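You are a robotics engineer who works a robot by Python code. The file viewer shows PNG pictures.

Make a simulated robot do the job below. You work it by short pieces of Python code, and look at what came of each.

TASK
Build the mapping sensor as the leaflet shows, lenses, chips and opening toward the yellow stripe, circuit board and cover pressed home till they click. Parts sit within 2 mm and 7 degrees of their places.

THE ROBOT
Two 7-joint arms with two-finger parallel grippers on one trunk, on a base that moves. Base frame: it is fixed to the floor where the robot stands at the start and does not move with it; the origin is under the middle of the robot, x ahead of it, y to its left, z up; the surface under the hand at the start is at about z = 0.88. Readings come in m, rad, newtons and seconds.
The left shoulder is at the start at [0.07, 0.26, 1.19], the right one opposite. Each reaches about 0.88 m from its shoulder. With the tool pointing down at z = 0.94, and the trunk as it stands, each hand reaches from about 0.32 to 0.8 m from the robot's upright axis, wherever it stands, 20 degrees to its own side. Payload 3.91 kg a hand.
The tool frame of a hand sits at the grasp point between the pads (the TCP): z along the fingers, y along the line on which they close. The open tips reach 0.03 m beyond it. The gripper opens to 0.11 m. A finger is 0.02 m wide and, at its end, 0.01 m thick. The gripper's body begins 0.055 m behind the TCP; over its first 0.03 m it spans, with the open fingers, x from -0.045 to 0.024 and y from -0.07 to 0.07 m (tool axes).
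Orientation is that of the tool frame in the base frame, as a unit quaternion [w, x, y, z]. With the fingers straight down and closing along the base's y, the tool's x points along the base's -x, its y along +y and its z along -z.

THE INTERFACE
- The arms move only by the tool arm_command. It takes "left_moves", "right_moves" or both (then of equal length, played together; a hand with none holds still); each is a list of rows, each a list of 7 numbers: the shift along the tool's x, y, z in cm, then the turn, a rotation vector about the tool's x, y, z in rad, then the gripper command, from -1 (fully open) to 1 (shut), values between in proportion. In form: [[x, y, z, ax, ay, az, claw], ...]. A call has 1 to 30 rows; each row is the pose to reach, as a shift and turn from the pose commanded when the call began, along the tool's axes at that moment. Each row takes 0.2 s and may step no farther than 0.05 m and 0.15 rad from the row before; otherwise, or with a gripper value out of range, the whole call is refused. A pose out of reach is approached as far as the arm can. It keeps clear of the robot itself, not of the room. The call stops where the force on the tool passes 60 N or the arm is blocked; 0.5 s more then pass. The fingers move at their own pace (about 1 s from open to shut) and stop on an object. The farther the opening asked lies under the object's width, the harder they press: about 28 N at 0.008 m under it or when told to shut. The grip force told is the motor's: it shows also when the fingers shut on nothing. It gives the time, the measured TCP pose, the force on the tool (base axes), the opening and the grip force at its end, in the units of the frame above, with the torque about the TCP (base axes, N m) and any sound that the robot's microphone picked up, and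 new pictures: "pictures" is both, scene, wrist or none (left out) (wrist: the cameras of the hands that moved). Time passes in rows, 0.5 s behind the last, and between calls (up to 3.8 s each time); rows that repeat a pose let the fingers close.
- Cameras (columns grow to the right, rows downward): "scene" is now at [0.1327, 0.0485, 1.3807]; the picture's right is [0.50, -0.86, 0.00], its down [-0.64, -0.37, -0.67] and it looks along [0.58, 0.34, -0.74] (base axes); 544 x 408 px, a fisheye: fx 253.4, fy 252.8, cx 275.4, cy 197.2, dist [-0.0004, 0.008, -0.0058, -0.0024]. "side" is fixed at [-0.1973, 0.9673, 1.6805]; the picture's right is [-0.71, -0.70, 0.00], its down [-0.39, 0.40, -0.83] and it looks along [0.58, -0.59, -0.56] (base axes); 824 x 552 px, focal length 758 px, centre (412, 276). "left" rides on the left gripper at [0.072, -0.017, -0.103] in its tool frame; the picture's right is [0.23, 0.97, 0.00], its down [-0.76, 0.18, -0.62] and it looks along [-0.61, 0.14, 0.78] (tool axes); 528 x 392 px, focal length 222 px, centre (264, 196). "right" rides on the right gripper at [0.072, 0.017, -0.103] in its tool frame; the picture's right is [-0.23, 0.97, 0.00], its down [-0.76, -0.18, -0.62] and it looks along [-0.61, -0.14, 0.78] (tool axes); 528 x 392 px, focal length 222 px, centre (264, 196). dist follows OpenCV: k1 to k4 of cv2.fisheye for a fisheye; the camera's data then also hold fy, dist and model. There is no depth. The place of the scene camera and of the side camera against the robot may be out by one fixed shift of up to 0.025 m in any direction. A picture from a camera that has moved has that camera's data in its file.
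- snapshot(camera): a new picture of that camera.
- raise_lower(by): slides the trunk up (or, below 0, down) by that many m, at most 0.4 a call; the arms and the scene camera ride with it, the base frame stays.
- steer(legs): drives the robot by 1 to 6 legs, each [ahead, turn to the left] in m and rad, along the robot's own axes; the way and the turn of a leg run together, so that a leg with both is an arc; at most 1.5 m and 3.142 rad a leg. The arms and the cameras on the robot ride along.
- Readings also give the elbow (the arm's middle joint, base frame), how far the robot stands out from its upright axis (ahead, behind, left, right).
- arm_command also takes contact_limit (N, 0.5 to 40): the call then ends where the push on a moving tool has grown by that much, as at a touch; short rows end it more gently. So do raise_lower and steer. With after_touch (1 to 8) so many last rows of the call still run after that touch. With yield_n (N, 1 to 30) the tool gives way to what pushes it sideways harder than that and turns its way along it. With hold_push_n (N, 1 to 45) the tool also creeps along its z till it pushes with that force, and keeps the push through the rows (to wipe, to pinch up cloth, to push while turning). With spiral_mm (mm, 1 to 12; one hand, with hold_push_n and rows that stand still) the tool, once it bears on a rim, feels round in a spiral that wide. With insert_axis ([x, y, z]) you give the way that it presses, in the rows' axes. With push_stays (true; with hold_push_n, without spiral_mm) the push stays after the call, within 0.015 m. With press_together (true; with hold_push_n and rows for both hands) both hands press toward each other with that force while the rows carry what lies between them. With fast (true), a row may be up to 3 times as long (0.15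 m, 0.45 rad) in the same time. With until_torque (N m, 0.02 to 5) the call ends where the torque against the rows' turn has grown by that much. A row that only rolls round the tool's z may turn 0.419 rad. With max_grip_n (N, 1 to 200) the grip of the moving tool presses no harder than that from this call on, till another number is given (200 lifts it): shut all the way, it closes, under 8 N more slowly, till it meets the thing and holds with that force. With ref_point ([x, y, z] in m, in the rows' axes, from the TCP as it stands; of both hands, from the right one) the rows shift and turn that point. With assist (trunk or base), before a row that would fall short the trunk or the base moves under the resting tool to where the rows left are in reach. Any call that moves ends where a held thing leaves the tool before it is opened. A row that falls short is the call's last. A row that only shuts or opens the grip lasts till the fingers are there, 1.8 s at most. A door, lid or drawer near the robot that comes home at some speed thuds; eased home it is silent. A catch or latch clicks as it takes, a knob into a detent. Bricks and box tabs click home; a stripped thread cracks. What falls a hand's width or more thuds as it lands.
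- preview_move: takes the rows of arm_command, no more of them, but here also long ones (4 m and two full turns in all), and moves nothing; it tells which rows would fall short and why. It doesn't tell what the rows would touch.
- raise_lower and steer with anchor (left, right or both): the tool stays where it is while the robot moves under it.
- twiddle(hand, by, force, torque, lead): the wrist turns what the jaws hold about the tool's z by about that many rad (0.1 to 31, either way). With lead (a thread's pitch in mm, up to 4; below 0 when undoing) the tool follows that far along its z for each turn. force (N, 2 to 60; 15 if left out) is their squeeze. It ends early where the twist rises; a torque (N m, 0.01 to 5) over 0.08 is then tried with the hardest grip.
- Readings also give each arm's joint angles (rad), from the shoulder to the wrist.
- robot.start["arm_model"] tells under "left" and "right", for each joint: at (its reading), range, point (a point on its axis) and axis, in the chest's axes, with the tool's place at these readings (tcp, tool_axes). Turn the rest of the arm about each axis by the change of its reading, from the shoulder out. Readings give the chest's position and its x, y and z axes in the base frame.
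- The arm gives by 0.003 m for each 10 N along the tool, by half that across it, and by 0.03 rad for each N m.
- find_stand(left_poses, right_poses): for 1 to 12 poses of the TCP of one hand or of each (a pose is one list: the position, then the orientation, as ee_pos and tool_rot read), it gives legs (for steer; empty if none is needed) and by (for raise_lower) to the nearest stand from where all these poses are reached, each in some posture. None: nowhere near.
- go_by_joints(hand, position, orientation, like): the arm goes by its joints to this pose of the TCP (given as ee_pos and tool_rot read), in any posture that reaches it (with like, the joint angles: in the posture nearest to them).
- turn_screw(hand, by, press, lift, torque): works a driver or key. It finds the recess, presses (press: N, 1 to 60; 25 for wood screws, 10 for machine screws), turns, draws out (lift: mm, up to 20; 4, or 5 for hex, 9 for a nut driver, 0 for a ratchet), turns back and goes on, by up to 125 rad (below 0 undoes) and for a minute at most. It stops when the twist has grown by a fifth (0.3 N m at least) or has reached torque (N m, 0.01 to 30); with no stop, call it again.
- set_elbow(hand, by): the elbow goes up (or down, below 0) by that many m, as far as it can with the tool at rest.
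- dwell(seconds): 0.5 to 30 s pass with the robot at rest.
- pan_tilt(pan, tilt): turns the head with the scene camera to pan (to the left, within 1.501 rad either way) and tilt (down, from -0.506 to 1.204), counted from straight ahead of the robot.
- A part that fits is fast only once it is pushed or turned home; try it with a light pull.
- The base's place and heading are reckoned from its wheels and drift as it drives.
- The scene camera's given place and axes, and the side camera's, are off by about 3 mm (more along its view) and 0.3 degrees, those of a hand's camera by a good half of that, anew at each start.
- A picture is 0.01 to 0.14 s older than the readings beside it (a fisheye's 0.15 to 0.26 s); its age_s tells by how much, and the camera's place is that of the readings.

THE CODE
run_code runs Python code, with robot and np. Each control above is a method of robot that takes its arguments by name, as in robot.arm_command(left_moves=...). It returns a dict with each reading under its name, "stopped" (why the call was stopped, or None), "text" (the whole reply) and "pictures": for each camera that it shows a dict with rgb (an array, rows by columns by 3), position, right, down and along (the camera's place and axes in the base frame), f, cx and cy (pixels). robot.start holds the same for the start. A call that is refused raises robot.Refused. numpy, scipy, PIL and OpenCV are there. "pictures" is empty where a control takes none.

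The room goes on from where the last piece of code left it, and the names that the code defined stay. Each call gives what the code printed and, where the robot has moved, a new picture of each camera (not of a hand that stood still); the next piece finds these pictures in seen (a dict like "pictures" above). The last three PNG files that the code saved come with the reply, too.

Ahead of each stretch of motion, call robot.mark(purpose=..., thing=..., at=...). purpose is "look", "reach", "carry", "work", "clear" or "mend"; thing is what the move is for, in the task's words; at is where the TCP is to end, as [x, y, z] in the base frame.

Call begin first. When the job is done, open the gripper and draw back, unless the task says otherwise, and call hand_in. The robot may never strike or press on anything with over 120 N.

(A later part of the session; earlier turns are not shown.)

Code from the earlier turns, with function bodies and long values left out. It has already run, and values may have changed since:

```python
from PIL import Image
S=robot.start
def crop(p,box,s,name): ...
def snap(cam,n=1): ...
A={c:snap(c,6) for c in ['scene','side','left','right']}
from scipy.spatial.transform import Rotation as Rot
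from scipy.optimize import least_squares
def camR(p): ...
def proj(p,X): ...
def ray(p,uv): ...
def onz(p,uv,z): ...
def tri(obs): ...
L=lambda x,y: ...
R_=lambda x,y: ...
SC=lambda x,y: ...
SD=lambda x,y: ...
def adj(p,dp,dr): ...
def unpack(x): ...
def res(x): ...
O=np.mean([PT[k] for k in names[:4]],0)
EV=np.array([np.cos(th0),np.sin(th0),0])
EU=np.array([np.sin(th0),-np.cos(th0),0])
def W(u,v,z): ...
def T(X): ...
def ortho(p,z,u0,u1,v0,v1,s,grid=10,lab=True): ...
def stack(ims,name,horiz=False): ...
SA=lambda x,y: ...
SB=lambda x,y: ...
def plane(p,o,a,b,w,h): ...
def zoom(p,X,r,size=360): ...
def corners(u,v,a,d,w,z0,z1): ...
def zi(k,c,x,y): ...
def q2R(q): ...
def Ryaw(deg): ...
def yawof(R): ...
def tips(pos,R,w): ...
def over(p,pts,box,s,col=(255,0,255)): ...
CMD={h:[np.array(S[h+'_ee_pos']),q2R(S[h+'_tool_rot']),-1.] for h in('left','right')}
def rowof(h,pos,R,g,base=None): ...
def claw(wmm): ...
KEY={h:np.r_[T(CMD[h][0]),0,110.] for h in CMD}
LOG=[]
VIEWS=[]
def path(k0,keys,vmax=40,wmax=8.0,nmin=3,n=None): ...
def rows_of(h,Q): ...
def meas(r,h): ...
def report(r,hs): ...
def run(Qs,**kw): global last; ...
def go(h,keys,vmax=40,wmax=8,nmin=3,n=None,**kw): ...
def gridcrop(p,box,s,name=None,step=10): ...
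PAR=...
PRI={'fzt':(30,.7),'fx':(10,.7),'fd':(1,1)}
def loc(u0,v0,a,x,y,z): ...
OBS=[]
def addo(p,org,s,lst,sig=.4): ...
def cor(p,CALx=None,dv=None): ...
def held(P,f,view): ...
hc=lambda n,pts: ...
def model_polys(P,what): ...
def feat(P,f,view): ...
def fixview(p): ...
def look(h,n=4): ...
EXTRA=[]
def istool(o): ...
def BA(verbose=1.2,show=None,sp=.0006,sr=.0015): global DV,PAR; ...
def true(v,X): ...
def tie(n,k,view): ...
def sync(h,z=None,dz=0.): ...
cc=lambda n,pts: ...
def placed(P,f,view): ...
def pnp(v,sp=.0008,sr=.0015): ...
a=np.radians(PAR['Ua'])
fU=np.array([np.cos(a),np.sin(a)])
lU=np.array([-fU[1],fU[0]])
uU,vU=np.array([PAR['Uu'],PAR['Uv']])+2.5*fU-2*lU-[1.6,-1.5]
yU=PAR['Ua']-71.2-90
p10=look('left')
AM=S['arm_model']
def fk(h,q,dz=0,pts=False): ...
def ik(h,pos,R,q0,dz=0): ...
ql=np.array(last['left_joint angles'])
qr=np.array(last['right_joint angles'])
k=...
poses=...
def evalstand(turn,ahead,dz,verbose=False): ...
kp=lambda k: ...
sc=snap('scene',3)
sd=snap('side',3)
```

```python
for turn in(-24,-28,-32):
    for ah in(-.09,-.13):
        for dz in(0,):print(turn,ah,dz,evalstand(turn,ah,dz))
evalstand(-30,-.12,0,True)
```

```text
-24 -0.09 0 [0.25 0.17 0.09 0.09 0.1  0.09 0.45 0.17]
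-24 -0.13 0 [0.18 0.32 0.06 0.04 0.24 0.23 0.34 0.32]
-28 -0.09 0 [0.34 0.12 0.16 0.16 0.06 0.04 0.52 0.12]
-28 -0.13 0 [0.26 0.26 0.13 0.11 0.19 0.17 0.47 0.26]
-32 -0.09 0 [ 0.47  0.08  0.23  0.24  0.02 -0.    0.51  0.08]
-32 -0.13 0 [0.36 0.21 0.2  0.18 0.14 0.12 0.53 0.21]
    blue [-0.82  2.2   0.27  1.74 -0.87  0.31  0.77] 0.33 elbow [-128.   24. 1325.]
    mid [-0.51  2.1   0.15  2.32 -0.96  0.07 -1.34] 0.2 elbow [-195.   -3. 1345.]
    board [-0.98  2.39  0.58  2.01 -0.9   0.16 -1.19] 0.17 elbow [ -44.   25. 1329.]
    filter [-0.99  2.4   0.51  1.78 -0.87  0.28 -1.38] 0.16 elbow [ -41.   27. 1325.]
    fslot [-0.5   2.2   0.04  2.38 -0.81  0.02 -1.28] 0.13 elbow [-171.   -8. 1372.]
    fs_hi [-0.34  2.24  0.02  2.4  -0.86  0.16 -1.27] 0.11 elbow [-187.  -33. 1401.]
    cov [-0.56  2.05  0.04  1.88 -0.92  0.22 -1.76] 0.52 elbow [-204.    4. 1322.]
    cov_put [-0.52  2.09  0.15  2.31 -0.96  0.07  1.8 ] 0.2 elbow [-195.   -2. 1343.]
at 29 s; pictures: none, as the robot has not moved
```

```python
robot.mark(purpose='reach',thing='blue lens block',at=list(W(uU,vU,928)))
r=robot.steer(legs=[[-0.13,float(np.radians(-30))]],anchor='left');last=r;LOG.append(r)
print(r['text']);print(meas(r,'left'))
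p11=look('left')
Image.fromarray(p11['rgb']).resize((1320,980),Image.BICUBIC).save('a.png')
```

```text
t: 33.6
left_ee_pos: [0.526, 0.2558, 0.9841]
left_tool_rot: [0.002, 0.878, 0.479, 0.0]
left_contact_force: [0.1, -1.3, -0.3]
left_torque: [-0.01, 0.0, 0.01]
left_grip_width: 0.0292
left_grip_force: 0.0
left_joint angles: [-0.969, 1.974, 0.929, 1.785, -1.442, 0.201, 0.513]
left_elbow: [0.3743, 0.4389, 1.2755]
right_ee_pos: [0.2831, -0.1828, 1.1598]
right_tool_rot: [-0.001, 0.26, 0.965, 0.0]
right_contact_force: [0.4, 0.4, -0.8]
right_torque: [0.02, 0.05, 0.0]
right_grip_width: 0.1097
right_grip_force: 0.1
right_joint angles: [2.37, -0.058, -1.916, 1.609, -1.133, 0.784, -3.011]
right_elbow: [0.0663, -0.3177, 1.452]
trunk travel left (down, up): [-0.701, 0.239]
robot x, y, heading: [-0.1243, 0.0286, -0.531]
stands out: [0.505, 0.284, 0.676, 0.323]
chest position: [-0.1204, 0.0313, 1.1918]
chest axes: [[0.8639, -0.5037, -0.0003], [0.5037, 0.8639, -0.0001], [0.0003, 0.0, 1.0]]
head pan, tilt: [0.529, 0.836]
[  40.5933  111.483   984.1    -122.7701]
camera-derived tcp [ 39.51 111.24 984.96] -122.73 minus cmd [ -0.13 -27.23  27.96] tilt [0.18 0.02]
at 34 s; pictures: scene, right, left, side, a.png
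```

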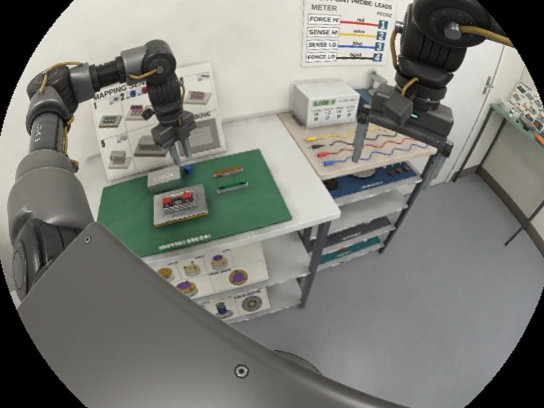

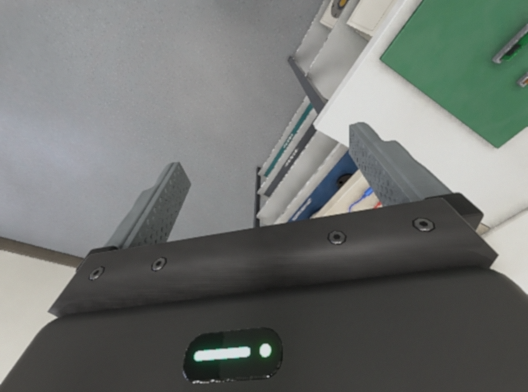

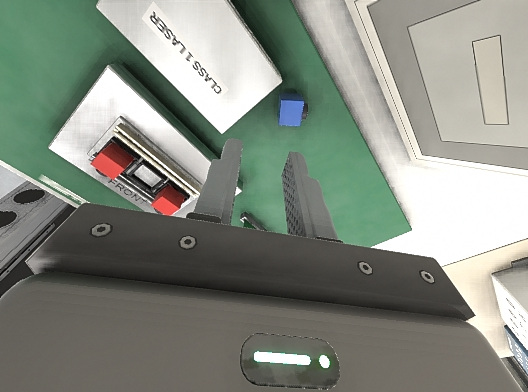

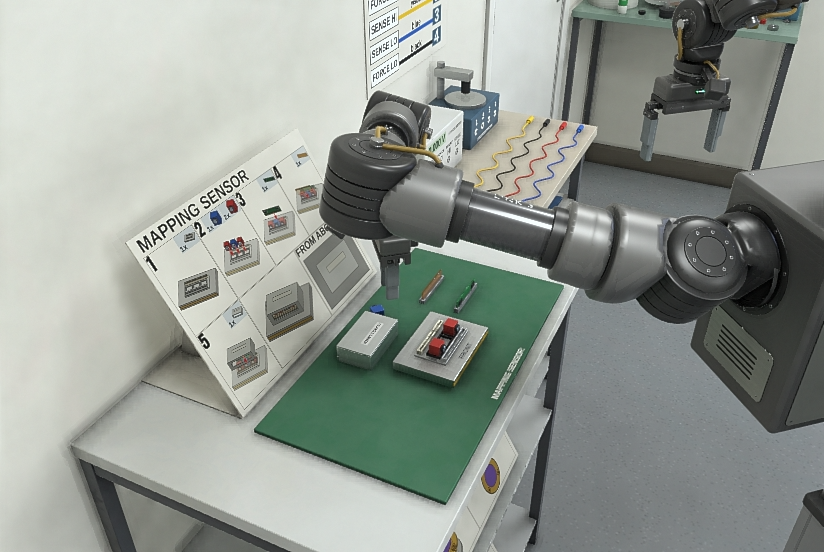

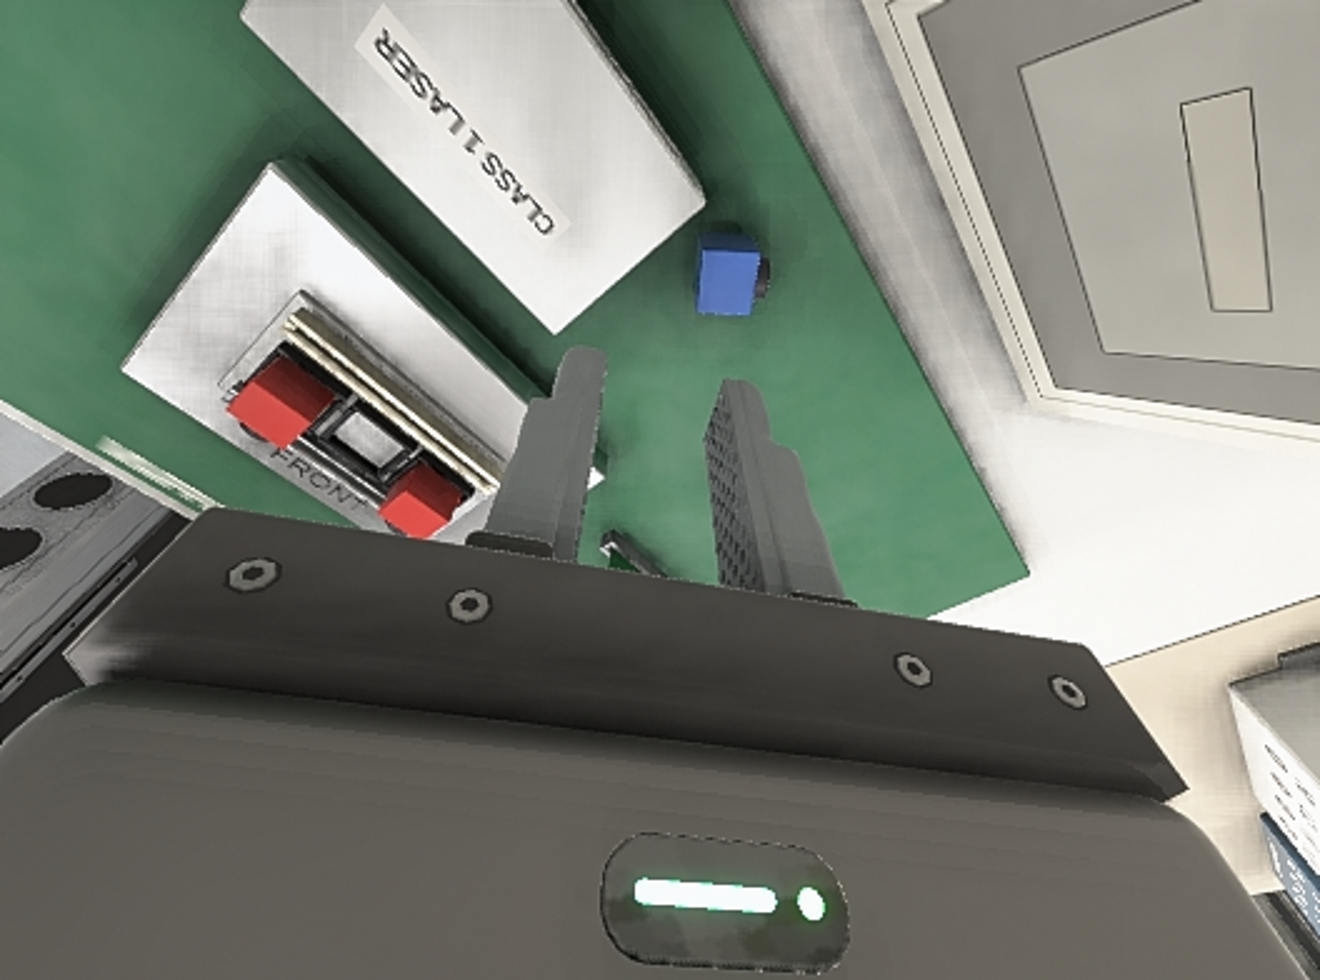

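```python
PAR.update(qBu=31,qBv=-2,qBa=-90,qBz=910.5)
addo(p10,(0,0),2.5,[(('pl',-1,1),(281,156)),(('pl',-1,-1),(126,360)),(('cov',-1,-1,1),(251,7)),(('cov',1,1,1),(718,199)),(('base',-1,1,1),(309,286)),
 (('put',-1,-1,1,'qA'),(263,376)),(('put',1,-1,1,'qA'),(233,404)),(('put',1,1,1,'qA'),(289,443)),(('put',-1,1,1,'qB'),(455,518)),(('put',1,1,1,'qB'),(426,537)),(('put',1,-1,1,'qB'),(385,507)),(('put',-1,-1,1,'qB'),(411,487))],.6)
addo(p10,(180,90),9,[(('U',-1,1,1),(945,75)),(('U',1,1,1),(1152,82)),(('U',1,-1,1),(1113,314)),(('U',-1,-1,1),(923,297)),(('U',-1,1,0),(935,10)),(('cov',1,-1,1),(408,381)),(('pl',1,1),(584,895))],.35)
addo(A['side'],(400,305),12,[(('put',-1,-1,1,'qA'),(348,480)),(('put',1,-1,1,'qA'),(473,510)),(('put',1,1,1,'qA'),(535,420)),(('put',-1,1,1,'qA'),(413,392)),
 (('put',-1,-1,1,'qB'),(519,240)),(('put',1,-1,1,'qB'),(643,272)),(('put',1,1,1,'qB'),(697,186)),(('put',-1,1,1,'qB'),(580,155))],.5)
BA(show=('U','C','q','p','m','c'),verbose=1.6)
addo(p11,(0,0),2.5,[(('pl',-1,1),(273,164)),(('pl',-1,-1),(119,368)),(('cov',-1,-1,1),(240,18)),(('cov',1,-1,1),(555,335)),(('cov',1,1,1),(705,205)),(('U',-1,1,1),(700,248)),(('U',1,1,1),(760,251)),(('U',1,-1,1),(750,315)),(('U',-1,-1,1),(699,314))],.5)
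pnp(p11,sp=.004,sr=.004)
print(yawof(Rot.from_rotvec(p11['dv'][3:]).as_matrix()@p11['R']))
ortho(cor(p10,None,p10['dv']),903,10,65,110,165,16,5).save('a.png')
```

```text
cost 178.2 n 488
pu 2.67(0.3), pv 1.39(0.3), pa 0.01(0.1), phx 71.97(0.2), phy 51.69(0.1), pz 905.49(1.1), mz 888.47(1.1), cd 17.53(0.1), cw 19.76(0.1), cz 909.32(1.1), Uu 38.04(0.4), Uv 136.82(0.4), Ua 49.03(0.5), Cu -36.38(0.3), Cv 113.94(0.4), Ca 1.42(0.2), Chx 50.24(0.2), Chy 29.97(0.2), Cz 918.40(1.1), mRu 269.08(10.0), mRv 175.94(10.0), mLu -268.17(10.0), mLv 176.00(10.0), qAu -25.82(0.3), qAv -2.22(0.4), qAa -90.73(0.5), qAz 910.60(1.2), qBu 30.11(0.4), qBv -2.04(0.5), qBa -89.77(1.2), qBz 910.27(1.2)
{'scene': array([ 0.14, -0.04, -0.2 ,  0.16,  0.49,  1.1 ]), 'side': array([ 0.23,  0.22, -0.38, -0.74,  0.48,  0.41]), 'left': array([ 0.66,  0.28,  1.12, -1.3 , -0.7 , -0.75]), 'right': array([-0.91,  0.69,  0.65, -1.51, -1.62,  0.32]), 'sh': array([-17.11,  -6.12,   0.23])}
 view 0 left fitted tcp [-219.42   12.25 1212.65] given [-220.23   11.64 1212.28] read [-220.19   14.45 1212.2 ]
 view 3 right fitted tcp [ 242.15  -31.93 1160.31] given [ 241.69  -31.98 1160.2 ] read [ 242.62  -30.5  1160.6 ]
 view 4 left fitted tcp [-146.46   49.74  961.37] given [-146.94   49.61  961.22] read [-147.6    52.06  961.5 ]
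 view 5 left fitted tcp [-25.21  -0.84 962.52] given [-25.11  -1.99 962.81] read [-26.05   0.75 961.4 ]
 view 6 left fitted tcp [-145.36   51.85  926.48] given [-145.43   52.34  926.36] read [-145.78   54.93  925.7 ]
      ('pki', 1, 1, 0, -1) [ 1.3 -1.7]
 view 7 left fitted tcp [-25.8   -0.51 949.3 ] given [-24.97  -0.51 949.46] read [-27.     0.76 948.9 ]
 view 8 left fitted tcp [-121.89  153.17  957.58] given [-121.48  153.56  958.46] read [-121.81  153.88  956.  ]
 view 9 left fitted tcp [ 30.71  -1.75 957.83] given [ 31.28  -1.17 958.13] read [ 30.68   0.45 956.6 ]
 view 10 left fitted tcp [-123.    152.85  927.43] given [-122.89  152.29  927.41] read [-122.15  154.42  927.6 ]
      ('cov', -1, 1, 1) [2.3 1.1]
 view 11 left fitted tcp [ 30.31  -0.59 952.18] given [ 29.34  -0.54 952.27] read [ 30.06   1.72 950.9 ]
 view 12 left fitted tcp [ 34.62 108.03 986.04] given [ 35.23 108.95 985.09] read [ 35.18 110.47 984.7 ]
pnp [-2.56  3.57  1.09  1.04 -3.69  5.58] rms 0.99 tcp [ 35.58 110.69 985.89]
-122.4064499521883
at 34 s; pictures: a.png
```

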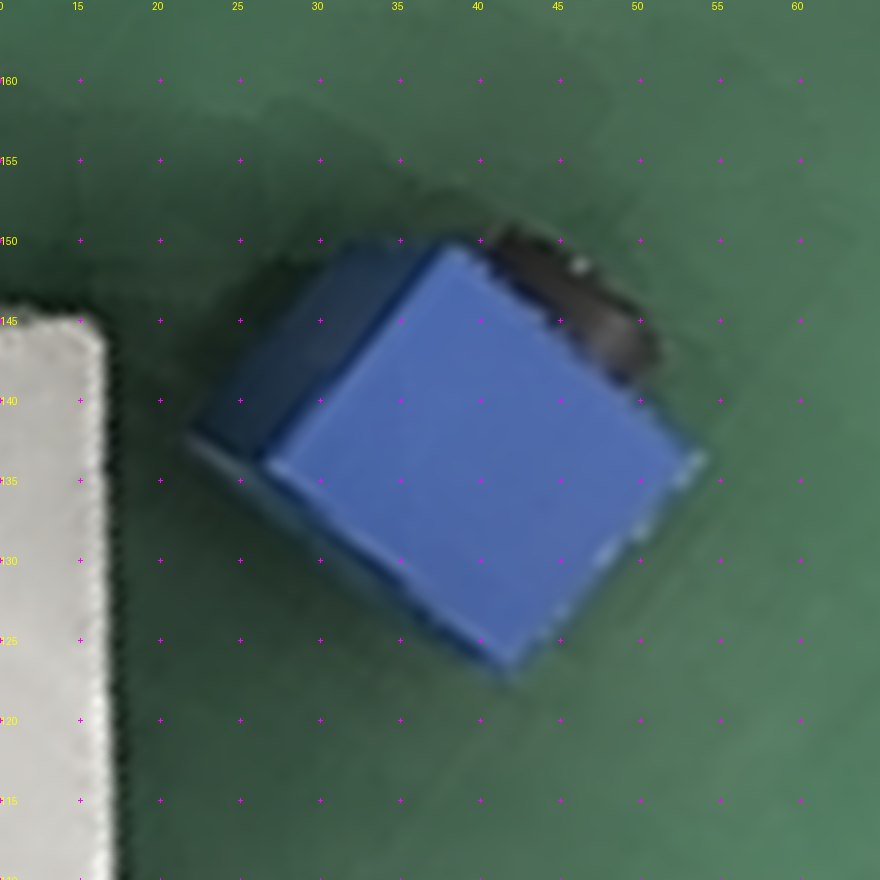

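```python
OBS[:]=[o for o in OBS if o[0] is not p11]
ODO=dict(c=p11['tcp'].copy(),t=true(p11,p11['tcp'])-p11['tcp'],R=Rot.from_euler('z',0.33,degrees=True).as_matrix())
ODO['t'][2]=0.0003
def o2m(X):return ODO['R']@(np.asarray(X)-ODO['c'])+ODO['c']+ODO['t']
def m2o(X):return ODO['R'].T@(np.asarray(X)-ODO['c']-ODO['t'])+ODO['c']
def meas(r,h):
    R=ODO['R']@q2R(r[h+'_tool_rot']);y=yawof(R);y+=360*np.round((KEY[h][3]-y)/360)
    return np.r_[T(o2m(r[h+'_ee_pos'])),y]
def look(h,n=4):
    p=snap(h,n);p['position']=o2m(p['position'])
    for k in('right','down','along'):p[k]=ODO['R']@p[k]
    p['tcp']=o2m(last[h+'_ee_pos']);p['R']=ODO['R']@q2R(last[h+'_tool_rot']);p['hand']=h;fixview(p);p['cmd']=KEY[h].copy();VIEWS.append(p)
    print('camera-derived tcp',np.round(T(p['tcp']),2),round(yawof(p['R']),2),'minus cmd',np.round(T(p['tcp'])-KEY[h][:3],2),'tilt',np.round(np.degrees([p['R'][:,2]@EU,p['R'][:,2]@EV]),2));return p
def mark(purpose,thing,k):robot.mark(purpose=purpose,thing=thing,at=[round(float(x),4) for x in m2o(W(*k[:3]))])
def setkey(h,k):
    KEY[h]=np.array(k,float);CMD[h]=[W(*k[:3]),Ryaw(k[3]),claw(k[4])]
setkey('left',(35.6,110.7,985.3,-122.4,29))
a=np.radians(PAR['Ua']);fU=np.array([np.cos(a),np.sin(a)]);lU=np.array([-fU[1],fU[0]])
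uU,vU=np.array([PAR['Uu'],PAR['Uv']])+2.6*fU-2*lU;yU=PAR['Ua']-71.2-90
seq=[(uU,vU,957,yU),(uU,vU,928,yU),(uU,vU,985,yU),(20,60,995,-180),(3,-4,985,-251),(3,-4,948,-251),(3,-4,990,-251),(150,20,980,-251),(150,20,925,-251),(150,20,990,-251),(3,21,990,-251),(3,21,945,-251),(3,21,990,-251),(150,85,980,-251),(150,85,925,-251),(150,85,990,-251),(3,-20,990,-251),(3,-20,945,-251),(3,-20,990,-251),(-36,114,980,-250),(-36,114,930,-250),(-36,114,1000,-250),(-10,50,1000,-160),(3,1,1000,-71),(3,1,945,-71)]
pv=robot.preview_move(left_moves=rows_of('left',[k+(29,) for k in seq]))['text'];print(pv)
if 'every row' in pv:
    mark('reach','blue lens block',(uU,vU,928))
    r=go('left',[(uU,vU,956,yU,27)],vmax=18)
    p12=look('left');gridcrop(p12,(180,90,330,200),9,'b.png')
```

```text
every row is in reach
left t 34.9 cmd [  41.3  137.5  956.  -112.2   27. ] meas [  40.13  139.62  956.4  -112.  ] tilt(u,v) deg [ 0.14 -0.08] F [-0.3 -0.2 -0.2] M [-0.01  0.01 -0.02] w 0.027 gf 0.1 j [-0.946, 2.058, 0.707, 1.665, -1.248, 0.251, 0.635]
  > left joints allow a turn about the tool's z of: [3.84, -2.269]
camera-derived tcp [ 39.78 138.11 957.17] -112.15 minus cmd [-1.48  0.64  1.17] tilt [ 0.09 -0.1 ]
at 35 s; pictures: scene, left, side, b.png
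```

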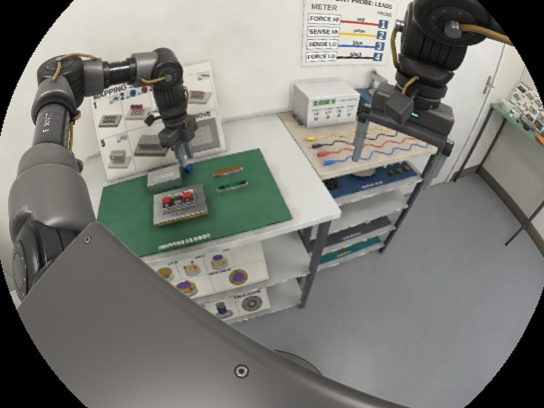

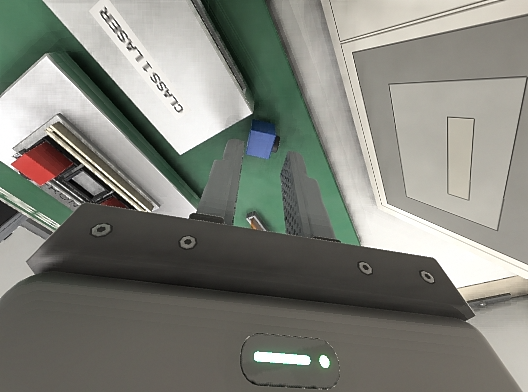

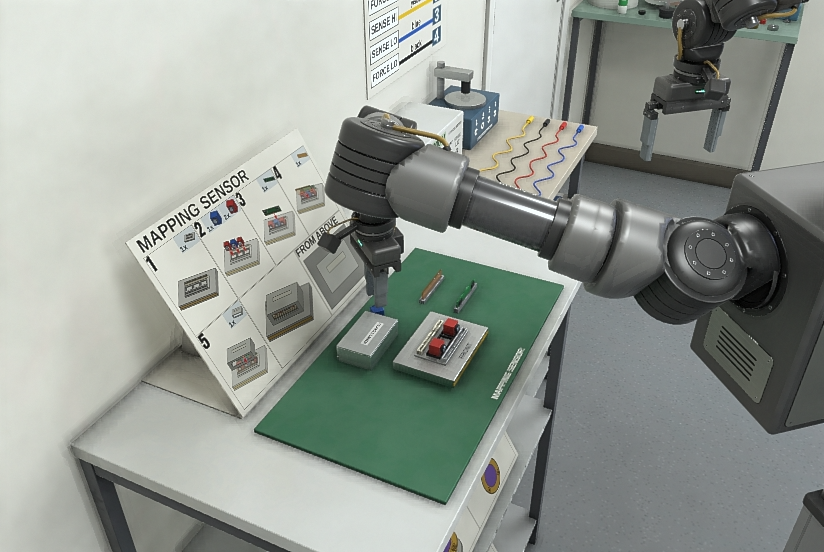

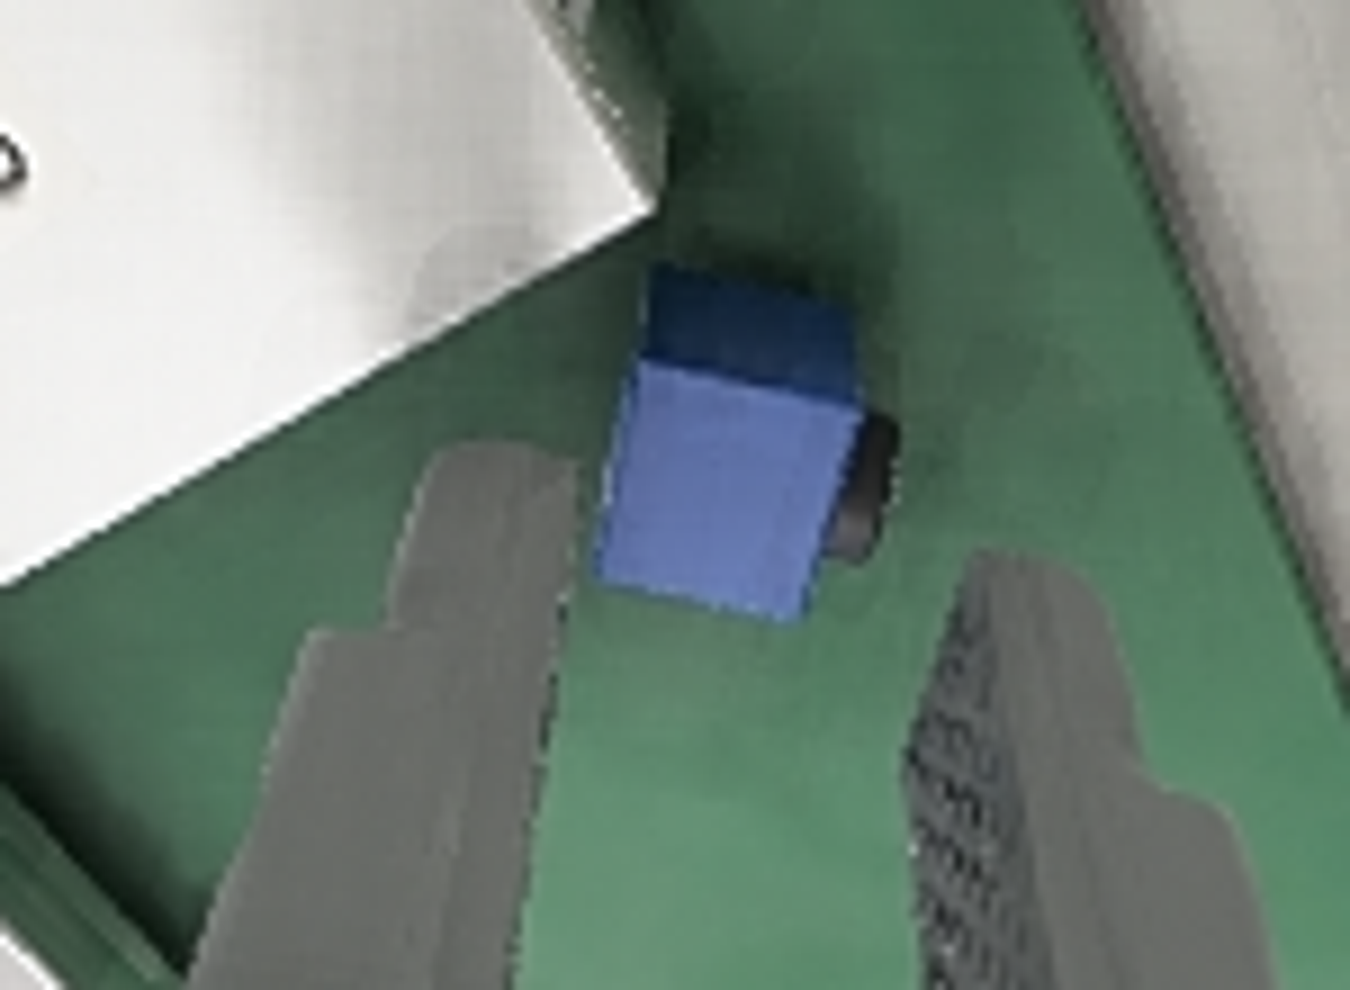

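```python
addo(p12,(180,90),9,[(('U',-1,1,1),(640,357)),(('U',1,1,1),(865,408)),(('U',1,-1,1),(802,623)),(('U',-1,-1,1),(598,578)),(('U',-1,1,0),(652,262)),(('U',1,1,0),(852,308)),(('cov',1,1,1),(658,208))],.35)
addo(p12,(0,0),1,[(('cov',1,-1,1),(180,154.5)),(('pl',-1,1),(47.5,52))],.7)
pnp(p12,sp=.0012)
t=T(true(p12,p12['tcp']));d=np.array([uU,vU,928.3])-t;print('shift',d)
fin=np.array([uU,vU])-fU*(14.5+10)+lU*10;print('rear finger corner',fin,'cover edge u',PAR['Cu']+PAR['Chx'])
assert np.abs(d[:2]).max()<3
k=KEY['left'].copy();k[:3]+=d
k1=k.copy();k1[2]+=20
r=go('left',[k1,k],vmax=5,contact_limit=5)
if not r['stopped']:
    k[4]=0;r=run({'left':np.array([k,k,k])},max_grip_n=15)
p13=look('left');gridcrop(p13,(190,100,340,220),8,'a.png')
```

```text
pnp [ 0.11 -0.2  -0.76  0.32  0.37  1.61] rms 0.68 tcp [ 40.02 138.23 956.4 ]
shift [  1.2393  -0.7593 -28.0958]
rear finger corner [ 17.6434 125.5287] cover edge u 13.853132541714238
left t 37.1 cmd [  42.5  136.7  927.9 -112.2   27. ] meas [  41.96  138.17  928.1  -112.1 ] tilt(u,v) deg [ 0.14 -0.08] F [ 0.2  0.7 -1.2] M [-0.01  0.03 -0.02] w 0.027 gf 0.2 j [-0.942, 2.105, 0.553, 1.681, -1.082, 0.257, 0.684]
  > left joints allow a turn about the tool's z of: [4.014, -2.269]
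left t 38.2 cmd [  42.5  136.7  927.9 -112.2    0. ] meas [  43.22  137.85  928.5  -112.1 ] tilt(u,v) deg [0.3 0.2] F [-0.2  1.3  0.8] M [-0.02  0.01  0.  ] w 0.0217 gf 13.0 j [-0.939, 2.101, 0.553, 1.689, -1.08, 0.246, 0.689]
  > left joints allow a turn about the tool's z of: [4.014, -2.269]
camera-derived tcp [ 42.78 136.82 929.39] -112.09 minus cmd [0.29 0.11 1.48] tilt [0.32 0.14]
at 38 s; pictures: scene, left, side, a.png
```

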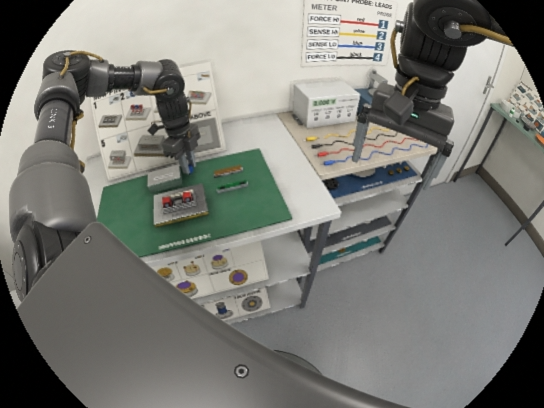

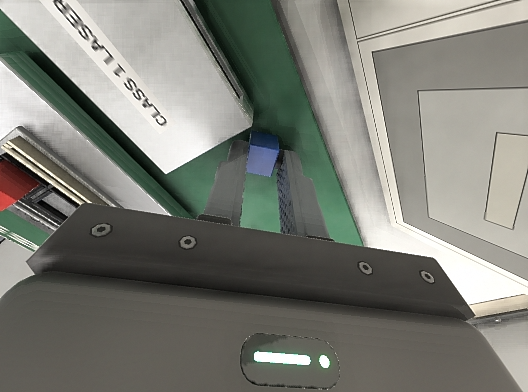

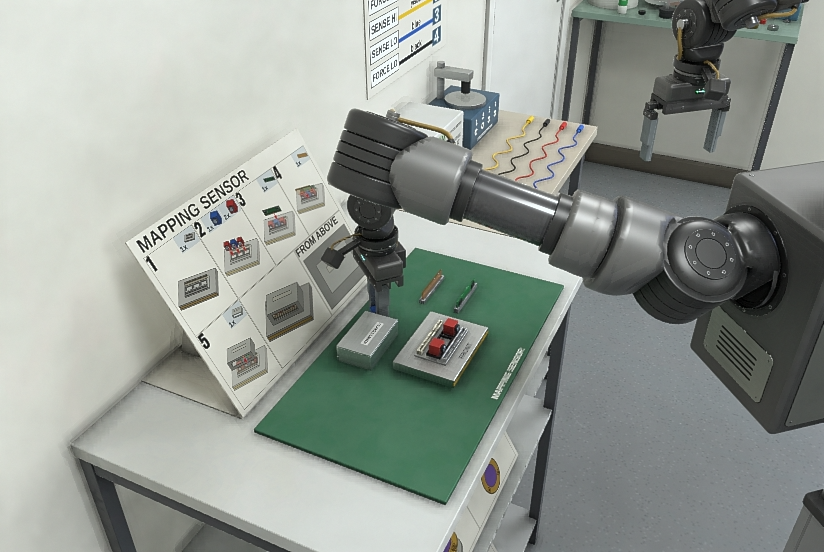

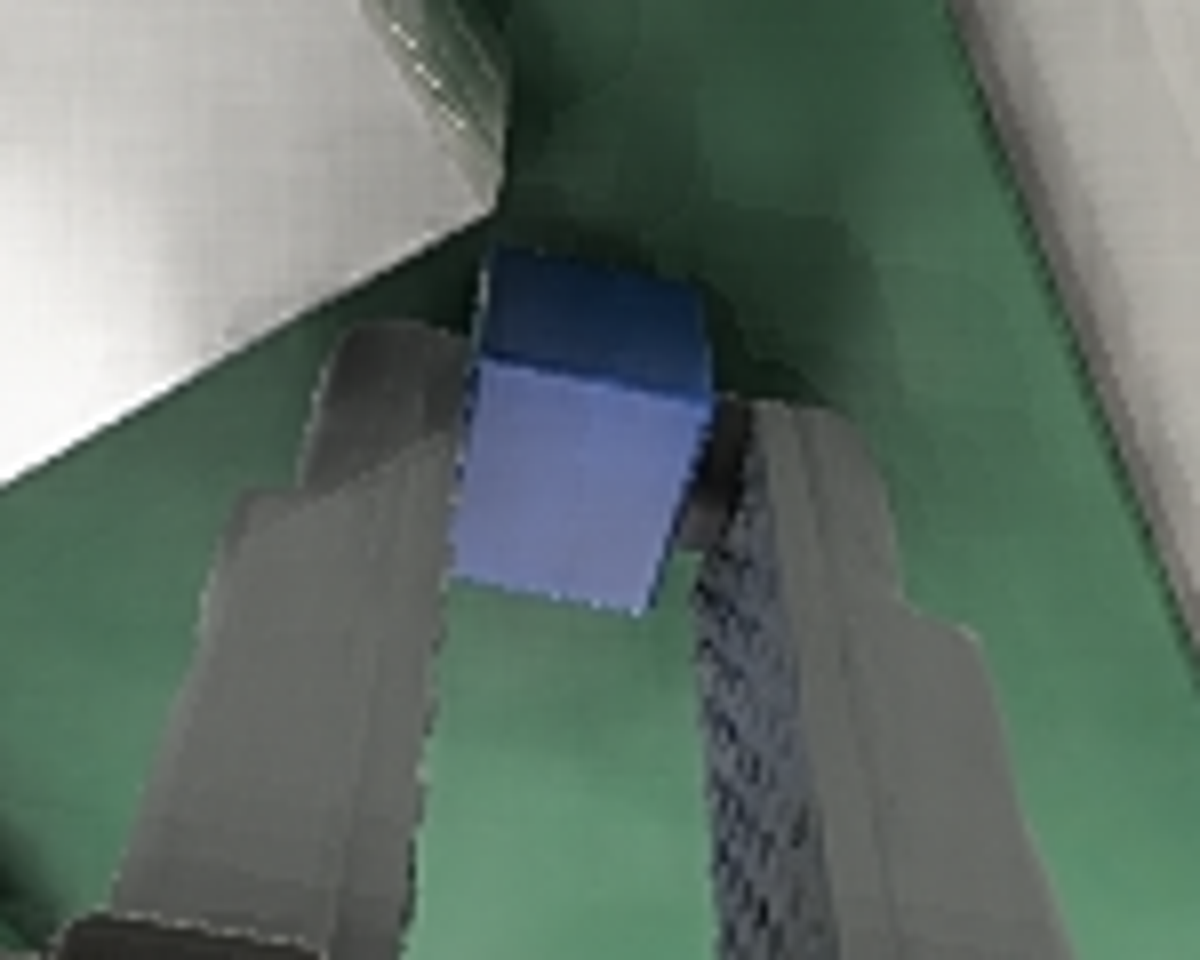

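```python
PAR.update(hUx=2,hUy=-2.3,hUz=40,hUa=90);PRI['hUa']=(90,.6)
addo(p13,(190,100),8,[(('held',)+c+('hU',),q) for c,q in[((-1,1,1),(479,357)),((1,1,1),(713,405)),((1,-1,1),(645,617)),((-1,-1,1),(450,575)),((-1,1,0),(492,243)),((1,1,0),(700,290))]]+[(('cov',1,1,1),(497,208))],.35)
addo(p13,(0,0),1,[(('cov',1,-1,1),(165.5,174))],.7)
EXTRA.append(tie('hU','U',p13))
BA(show=('U','hU','p'),verbose=2.5)
pk=T(feat(PAR,('pki',0,0,0,0),None));yM=-251.2+PAR['pa']
off=T(O+Ryaw(yM)@np.array([PAR['hUx'],PAR['hUy'],PAR['hUz']])/1000)
tg=pk-off+(KEY['left'][:3]-T(true(p13,p13['tcp'])));print(pk,off,tg)
mark('carry','blue lens block',tg)
k=KEY['left']
r=go('left',[(k[0]+.5,k[1],960,k[3]-5,0),(25,80,995,-170,0),(tg[0]+1,tg[1]+2,985,yM+6,0),(tg[0],tg[1],tg[2]+9,yM,0)],vmax=30)
p14=look('left');gridcrop(p14,(140,30,410,230),5,'a.png')
```

```text
cost 192.7 n 522
pu 2.70(0.3), pv 1.43(0.3), pa 0.01(0.1), phx 72.01(0.2), phy 51.71(0.1), pz 905.47(1.1), Uu 38.25(0.3), Uv 136.81(0.3), Ua 49.01(0.4), hUx 2.99(0.4), hUy -2.12(0.2), hUz 40.18(1.2), hUa 90.17(0.4)
{'scene': array([ 0.2 , -0.06, -0.28,  0.25,  0.7 ,  1.24]), 'side': array([ 0.21,  0.28, -0.43, -0.58,  0.5 ,  0.89]), 'left': array([ 0.65,  0.22,  1.13, -1.44, -0.53, -0.79]), 'right': array([-0.95,  0.73,  0.6 , -1.55, -1.75,  0.42]), 'sh': array([-17.25,  -6.06,   0.27])}
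 view 0 left fitted tcp [-219.39   12.25 1212.72] given [-220.23   11.64 1212.28] read [-220.19   14.45 1212.2 ]
 view 3 right fitted tcp [ 242.17  -31.93 1160.33] given [ 241.69  -31.98 1160.2 ] read [ 242.62  -30.5  1160.6 ]
 view 4 left fitted tcp [-146.47   49.78  961.45] given [-146.94   49.61  961.22] read [-147.6    52.06  961.5 ]
 view 5 left fitted tcp [-25.21  -0.82 962.58] given [-25.11  -1.99 962.81] read [-26.05   0.75 961.4 ]
 view 6 left fitted tcp [-145.37   51.89  926.55] given [-145.43   52.34  926.36] read [-145.78   54.93  925.7 ]
 view 7 left fitted tcp [-25.79  -0.49 949.36] given [-24.97  -0.51 949.46] read [-27.     0.76 948.9 ]
 view 8 left fitted tcp [-121.81  153.19  957.64] given [-121.48  153.56  958.46] read [-121.81  153.88  956.  ]
 view 9 left fitted tcp [ 30.73  -1.72 957.91] given [ 31.28  -1.17 958.13] read [ 30.68   0.45 956.6 ]
 view 10 left fitted tcp [-122.95  152.84  927.48] given [-122.89  152.29  927.41] read [-122.15  154.42  927.6 ]
      ('cov', -1, 1, 1) [2.6 1.1]
 view 11 left fitted tcp [ 30.34  -0.56 952.25] given [ 29.34  -0.54 952.27] read [ 30.06   1.72 950.9 ]
 view 12 left fitted tcp [ 34.74 107.99 986.22] given [ 35.23 108.95 985.09] read [ 35.18 110.47 984.7 ]
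 view 13 left fitted tcp [ 40.11 138.26 956.86] given [ 39.78 138.11 957.17] read [ 40.13 139.62 956.4 ]
 view 14 left fitted tcp [ 42.13 136.59 928.89] given [ 42.78 136.82 929.39] read [ 43.22 137.85 928.5 ]
[  2.6984  -1.6882 910.2863] [  2.9856   2.1186 -40.1776] [  0.0824  -3.6919 949.482 ]
left t 43.4 cmd [   0.1   -3.7  958.5 -251.2    0. ] meas [  -1.35   -1.3   960.   -251.12] tilt(u,v) deg [ 0.16 -0.03] F [0.4 0.6 0.1] M [0.02 0.03 0.  ] w 0.0217 gf 13.6 j [-0.562, 1.963, 0.384, 2.311, -1.189, 0.103, -1.349]
  > left joints allow a turn about the tool's z of: [1.571, -4.363]
camera-derived tcp [ -0.61  -2.69 960.8 ] 108.88 minus cmd [-0.69  1.    2.32] tilt [ 0.24 -0.  ]
at 43 s; pictures: scene, left, side, a.png
```

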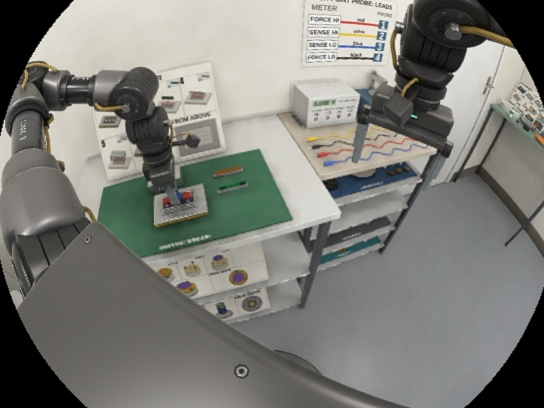

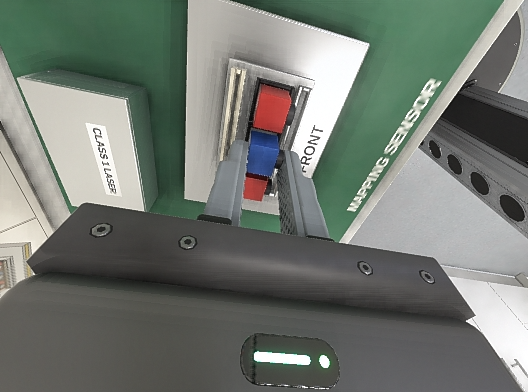

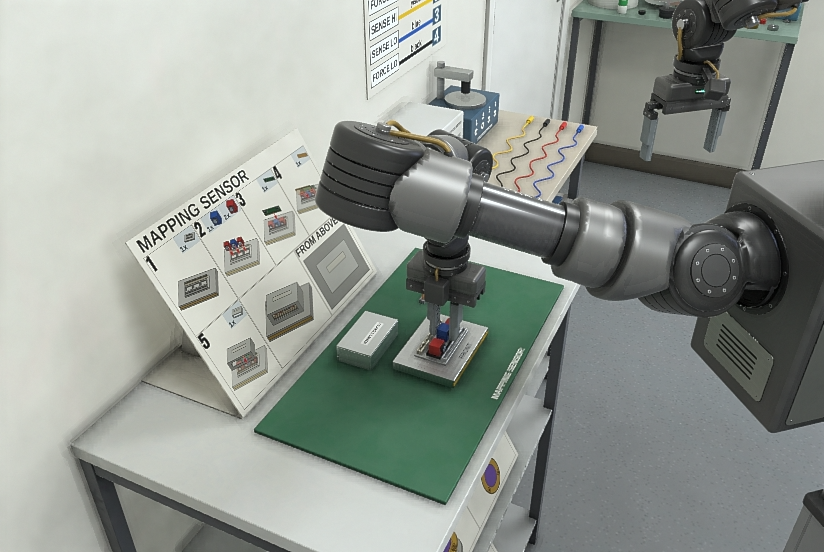

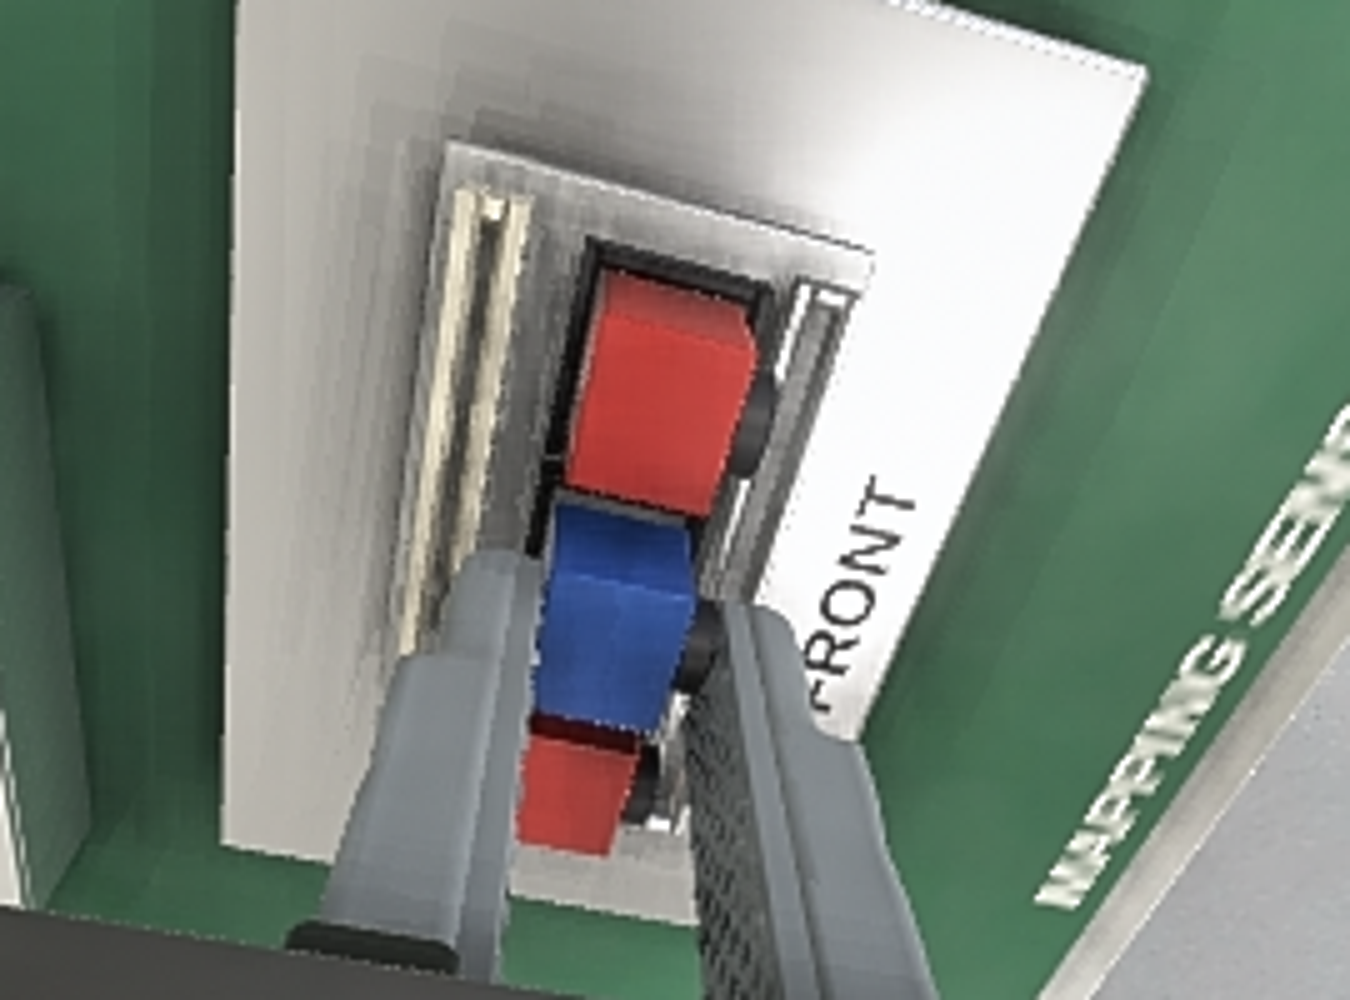

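```python
addo(p14,(140,30),5,[(('pl',1,-1),(1148,67)),(('pl',-1,1),(222,843)),(('base',1,1,1),(448,143)),(('base',1,-1,1),(876,255)),(('sock',1,1,1),(459,192)),(('sock',1,-1,1),(531,207)),(('pko',1,1,0,1),(589,235)),(('pko',1,-1,0,1),(774,282)),(('fsock',1,1,1),(798,283)),(('fsock',1,-1,1),(860,297)),
 (('put',-1,1,1,'qB'),(600,310)),(('put',1,1,1,'qB'),(758,350)),(('put',1,-1,1,'qB'),(706,517)),(('put',-1,-1,1,'qB'),(567,484)),(('put',1,-1,1,'qA'),(607,857)),(('put',1,1,1,'qA'),(637,755))]
 +[(('held',)+c+('hU',),q) for c,q in[((-1,1,1),(548,572)),((1,1,1),(696,601)),((1,-1,1),(654,735)),((-1,-1,1),(532,710)),((-1,1,0),(556,502)),((1,1,0),(688,530))]])
addo(p14,(0,0),1,[(('cov',1,-1,1),(126.5,97.5)),(('cov',1,1,1),(17,77))],.7)
BA(show=('q','hU','p','f','s','k'),verbose=1.8)
hb=T(true(p14,held(PAR,('held',0,0,0,'hU'),p14)));pk=T(feat(PAR,('pki',0,0,0,0),None));print('held',hb,'pocket',pk)
d=pk-hb;assert np.abs(d[:2]).max()<2.5
k=KEY['left'].copy();k[:2]+=d[:2];k1=k.copy();k1[2]-=1.5;k[2]+=d[2]-1.5
r=go('left',[k1,k],vmax=1.8,contact_limit=4)
p15=look('left');gridcrop(p15,(140,30,410,230),5,'a.png');print(T(held(PAR,('held',0,0,0,'hU'),p15)))
gridcrop(snap('side',4),(400,305,490,375),12,'c.png')
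```

```text
cost 223.3 n 570
pu 2.49(0.2), pv 1.61(0.2), pa 0.04(0.1), phx 71.91(0.2), phy 51.66(0.1), pz 905.65(1.1), sv 19.89(0.1), shx 43.48(0.1), shy 3.96(0.1), sz 917.12(1.1), kv -3.13(0.1), kp 28.15(0.1), khx 12.92(0.1), khy 11.61(0.1), kix 10.63(0.1), kiy 9.52(0.1), kz 914.59(1.1), fv -21.49(0.1), fhx 42.57(0.2), fhy 3.90(0.1), fz 915.77(1.1), fx 9.61(0.1), fd 0.99(0.1), fzt 29.73(1.1), fx0 -0.25(0.4), qAu -25.83(0.3), qAv -1.80(0.3), qAa -90.53(0.5), qAz 911.02(1.1), qBu 30.21(0.3), qBv -1.49(0.3), qBa -89.97(0.5), qBz 910.78(1.1), hUx 3.24(0.4), hUy -2.12(0.1), hUz 40.05(1.2), hUa 90.44(0.3)
{'scene': array([ 0.05, -0.14, -0.29,  0.54,  0.46,  1.26]), 'side': array([ 0.29,  0.26, -0.11, -0.45,  0.28, -0.02]), 'left': array([ 0.67,  0.03,  1.12, -1.71, -0.25, -1.27]), 'right': array([-0.8 ,  0.8 ,  0.5 , -1.52, -1.82,  0.86]), 'sh': array([-16.93,  -6.11,   0.02])}
 view 0 left fitted tcp [-219.36   12.35 1212.72] given [-220.23   11.64 1212.28] read [-220.19   14.45 1212.2 ]
 view 3 right fitted tcp [ 242.14  -31.9  1160.35] given [ 241.69  -31.98 1160.2 ] read [ 242.62  -30.5  1160.6 ]
 view 4 left fitted tcp [-146.36   50.01  961.52] given [-146.94   49.61  961.22] read [-147.6    52.06  961.5 ]
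 view 5 left fitted tcp [-25.34  -0.85 962.6 ] given [-25.11  -1.99 962.81] read [-26.05   0.75 961.4 ]
 view 6 left fitted tcp [-145.32   52.11  926.71] given [-145.43   52.34  926.36] read [-145.78   54.93  925.7 ]
 view 7 left fitted tcp [-25.92  -0.55 949.37] given [-24.97  -0.51 949.46] read [-27.     0.76 948.9 ]
 view 8 left fitted tcp [-121.81  153.16  957.7 ] given [-121.48  153.56  958.46] read [-121.81  153.88  956.  ]
 view 9 left fitted tcp [ 30.5   -1.74 957.87] given [ 31.28  -1.17 958.13] read [ 30.68   0.45 956.6 ]
 view 10 left fitted tcp [-122.93  152.81  927.57] given [-122.89  152.29  927.41] read [-122.15  154.42  927.6 ]
      ('cov', -1, 1, 1) [2.5 1.3]
 view 11 left fitted tcp [ 30.1   -0.59 952.26] given [ 29.34  -0.54 952.27] read [ 30.06   1.72 950.9 ]
 view 12 left fitted tcp [ 34.71 108.15 986.38] given [ 35.23 108.95 985.09] read [ 35.18 110.47 984.7 ]
 view 13 left fitted tcp [ 40.06 138.43 957.05] given [ 39.78 138.11 957.17] read [ 40.13 139.62 956.4 ]
 view 14 left fitted tcp [ 42.18 136.72 928.91] given [ 42.78 136.82 929.39] read [ 43.22 137.85 928.5 ]
 view 15 left fitted tcp [ -0.1   -3.63 960.03] given [ -0.61  -2.69 960.8 ] read [ -1.35  -1.3  960.  ]
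      ('held', -1, -1, 1, 'hU') [-1.8  0.1]
held [  3.3181  -1.5465 919.9939] pocket [  2.4889  -1.5125 910.4912]
left t 45.3 cmd [  -0.7   -3.7  947.5 -251.2    0. ] meas [  -1.92   -1.74  952.8  -251.12] tilt(u,v) deg [ 0.16 -0.03] F [-0.5  0.1 -0.3] M [-0.    0.02 -0.02] w 0.0217 gf 13.1 j [-0.579, 1.962, 0.38, 2.307, -1.178, 0.087, -1.353]
STOPPED stopped in row 7 (left hand): the force on the tool changed by as much as was asked; the commanded pose now lies on the row's line, as far along as the tool got
  > left joints allow a turn about the tool's z of: [1.571, -4.363]
  > stopped in row 7 (left hand): the force on the tool changed by as much as was asked; the commanded pose now lies on the row's line, as far along as the tool got
camera-derived tcp [  0.35  -4.13 955.03] 109.01 minus cmd [ 1.09 -0.47  7.55] tilt [0.29 0.03]
[  3.777   -1.9782 914.9984]
at 45 s; pictures: scene, left, side, a.png, c.png
```

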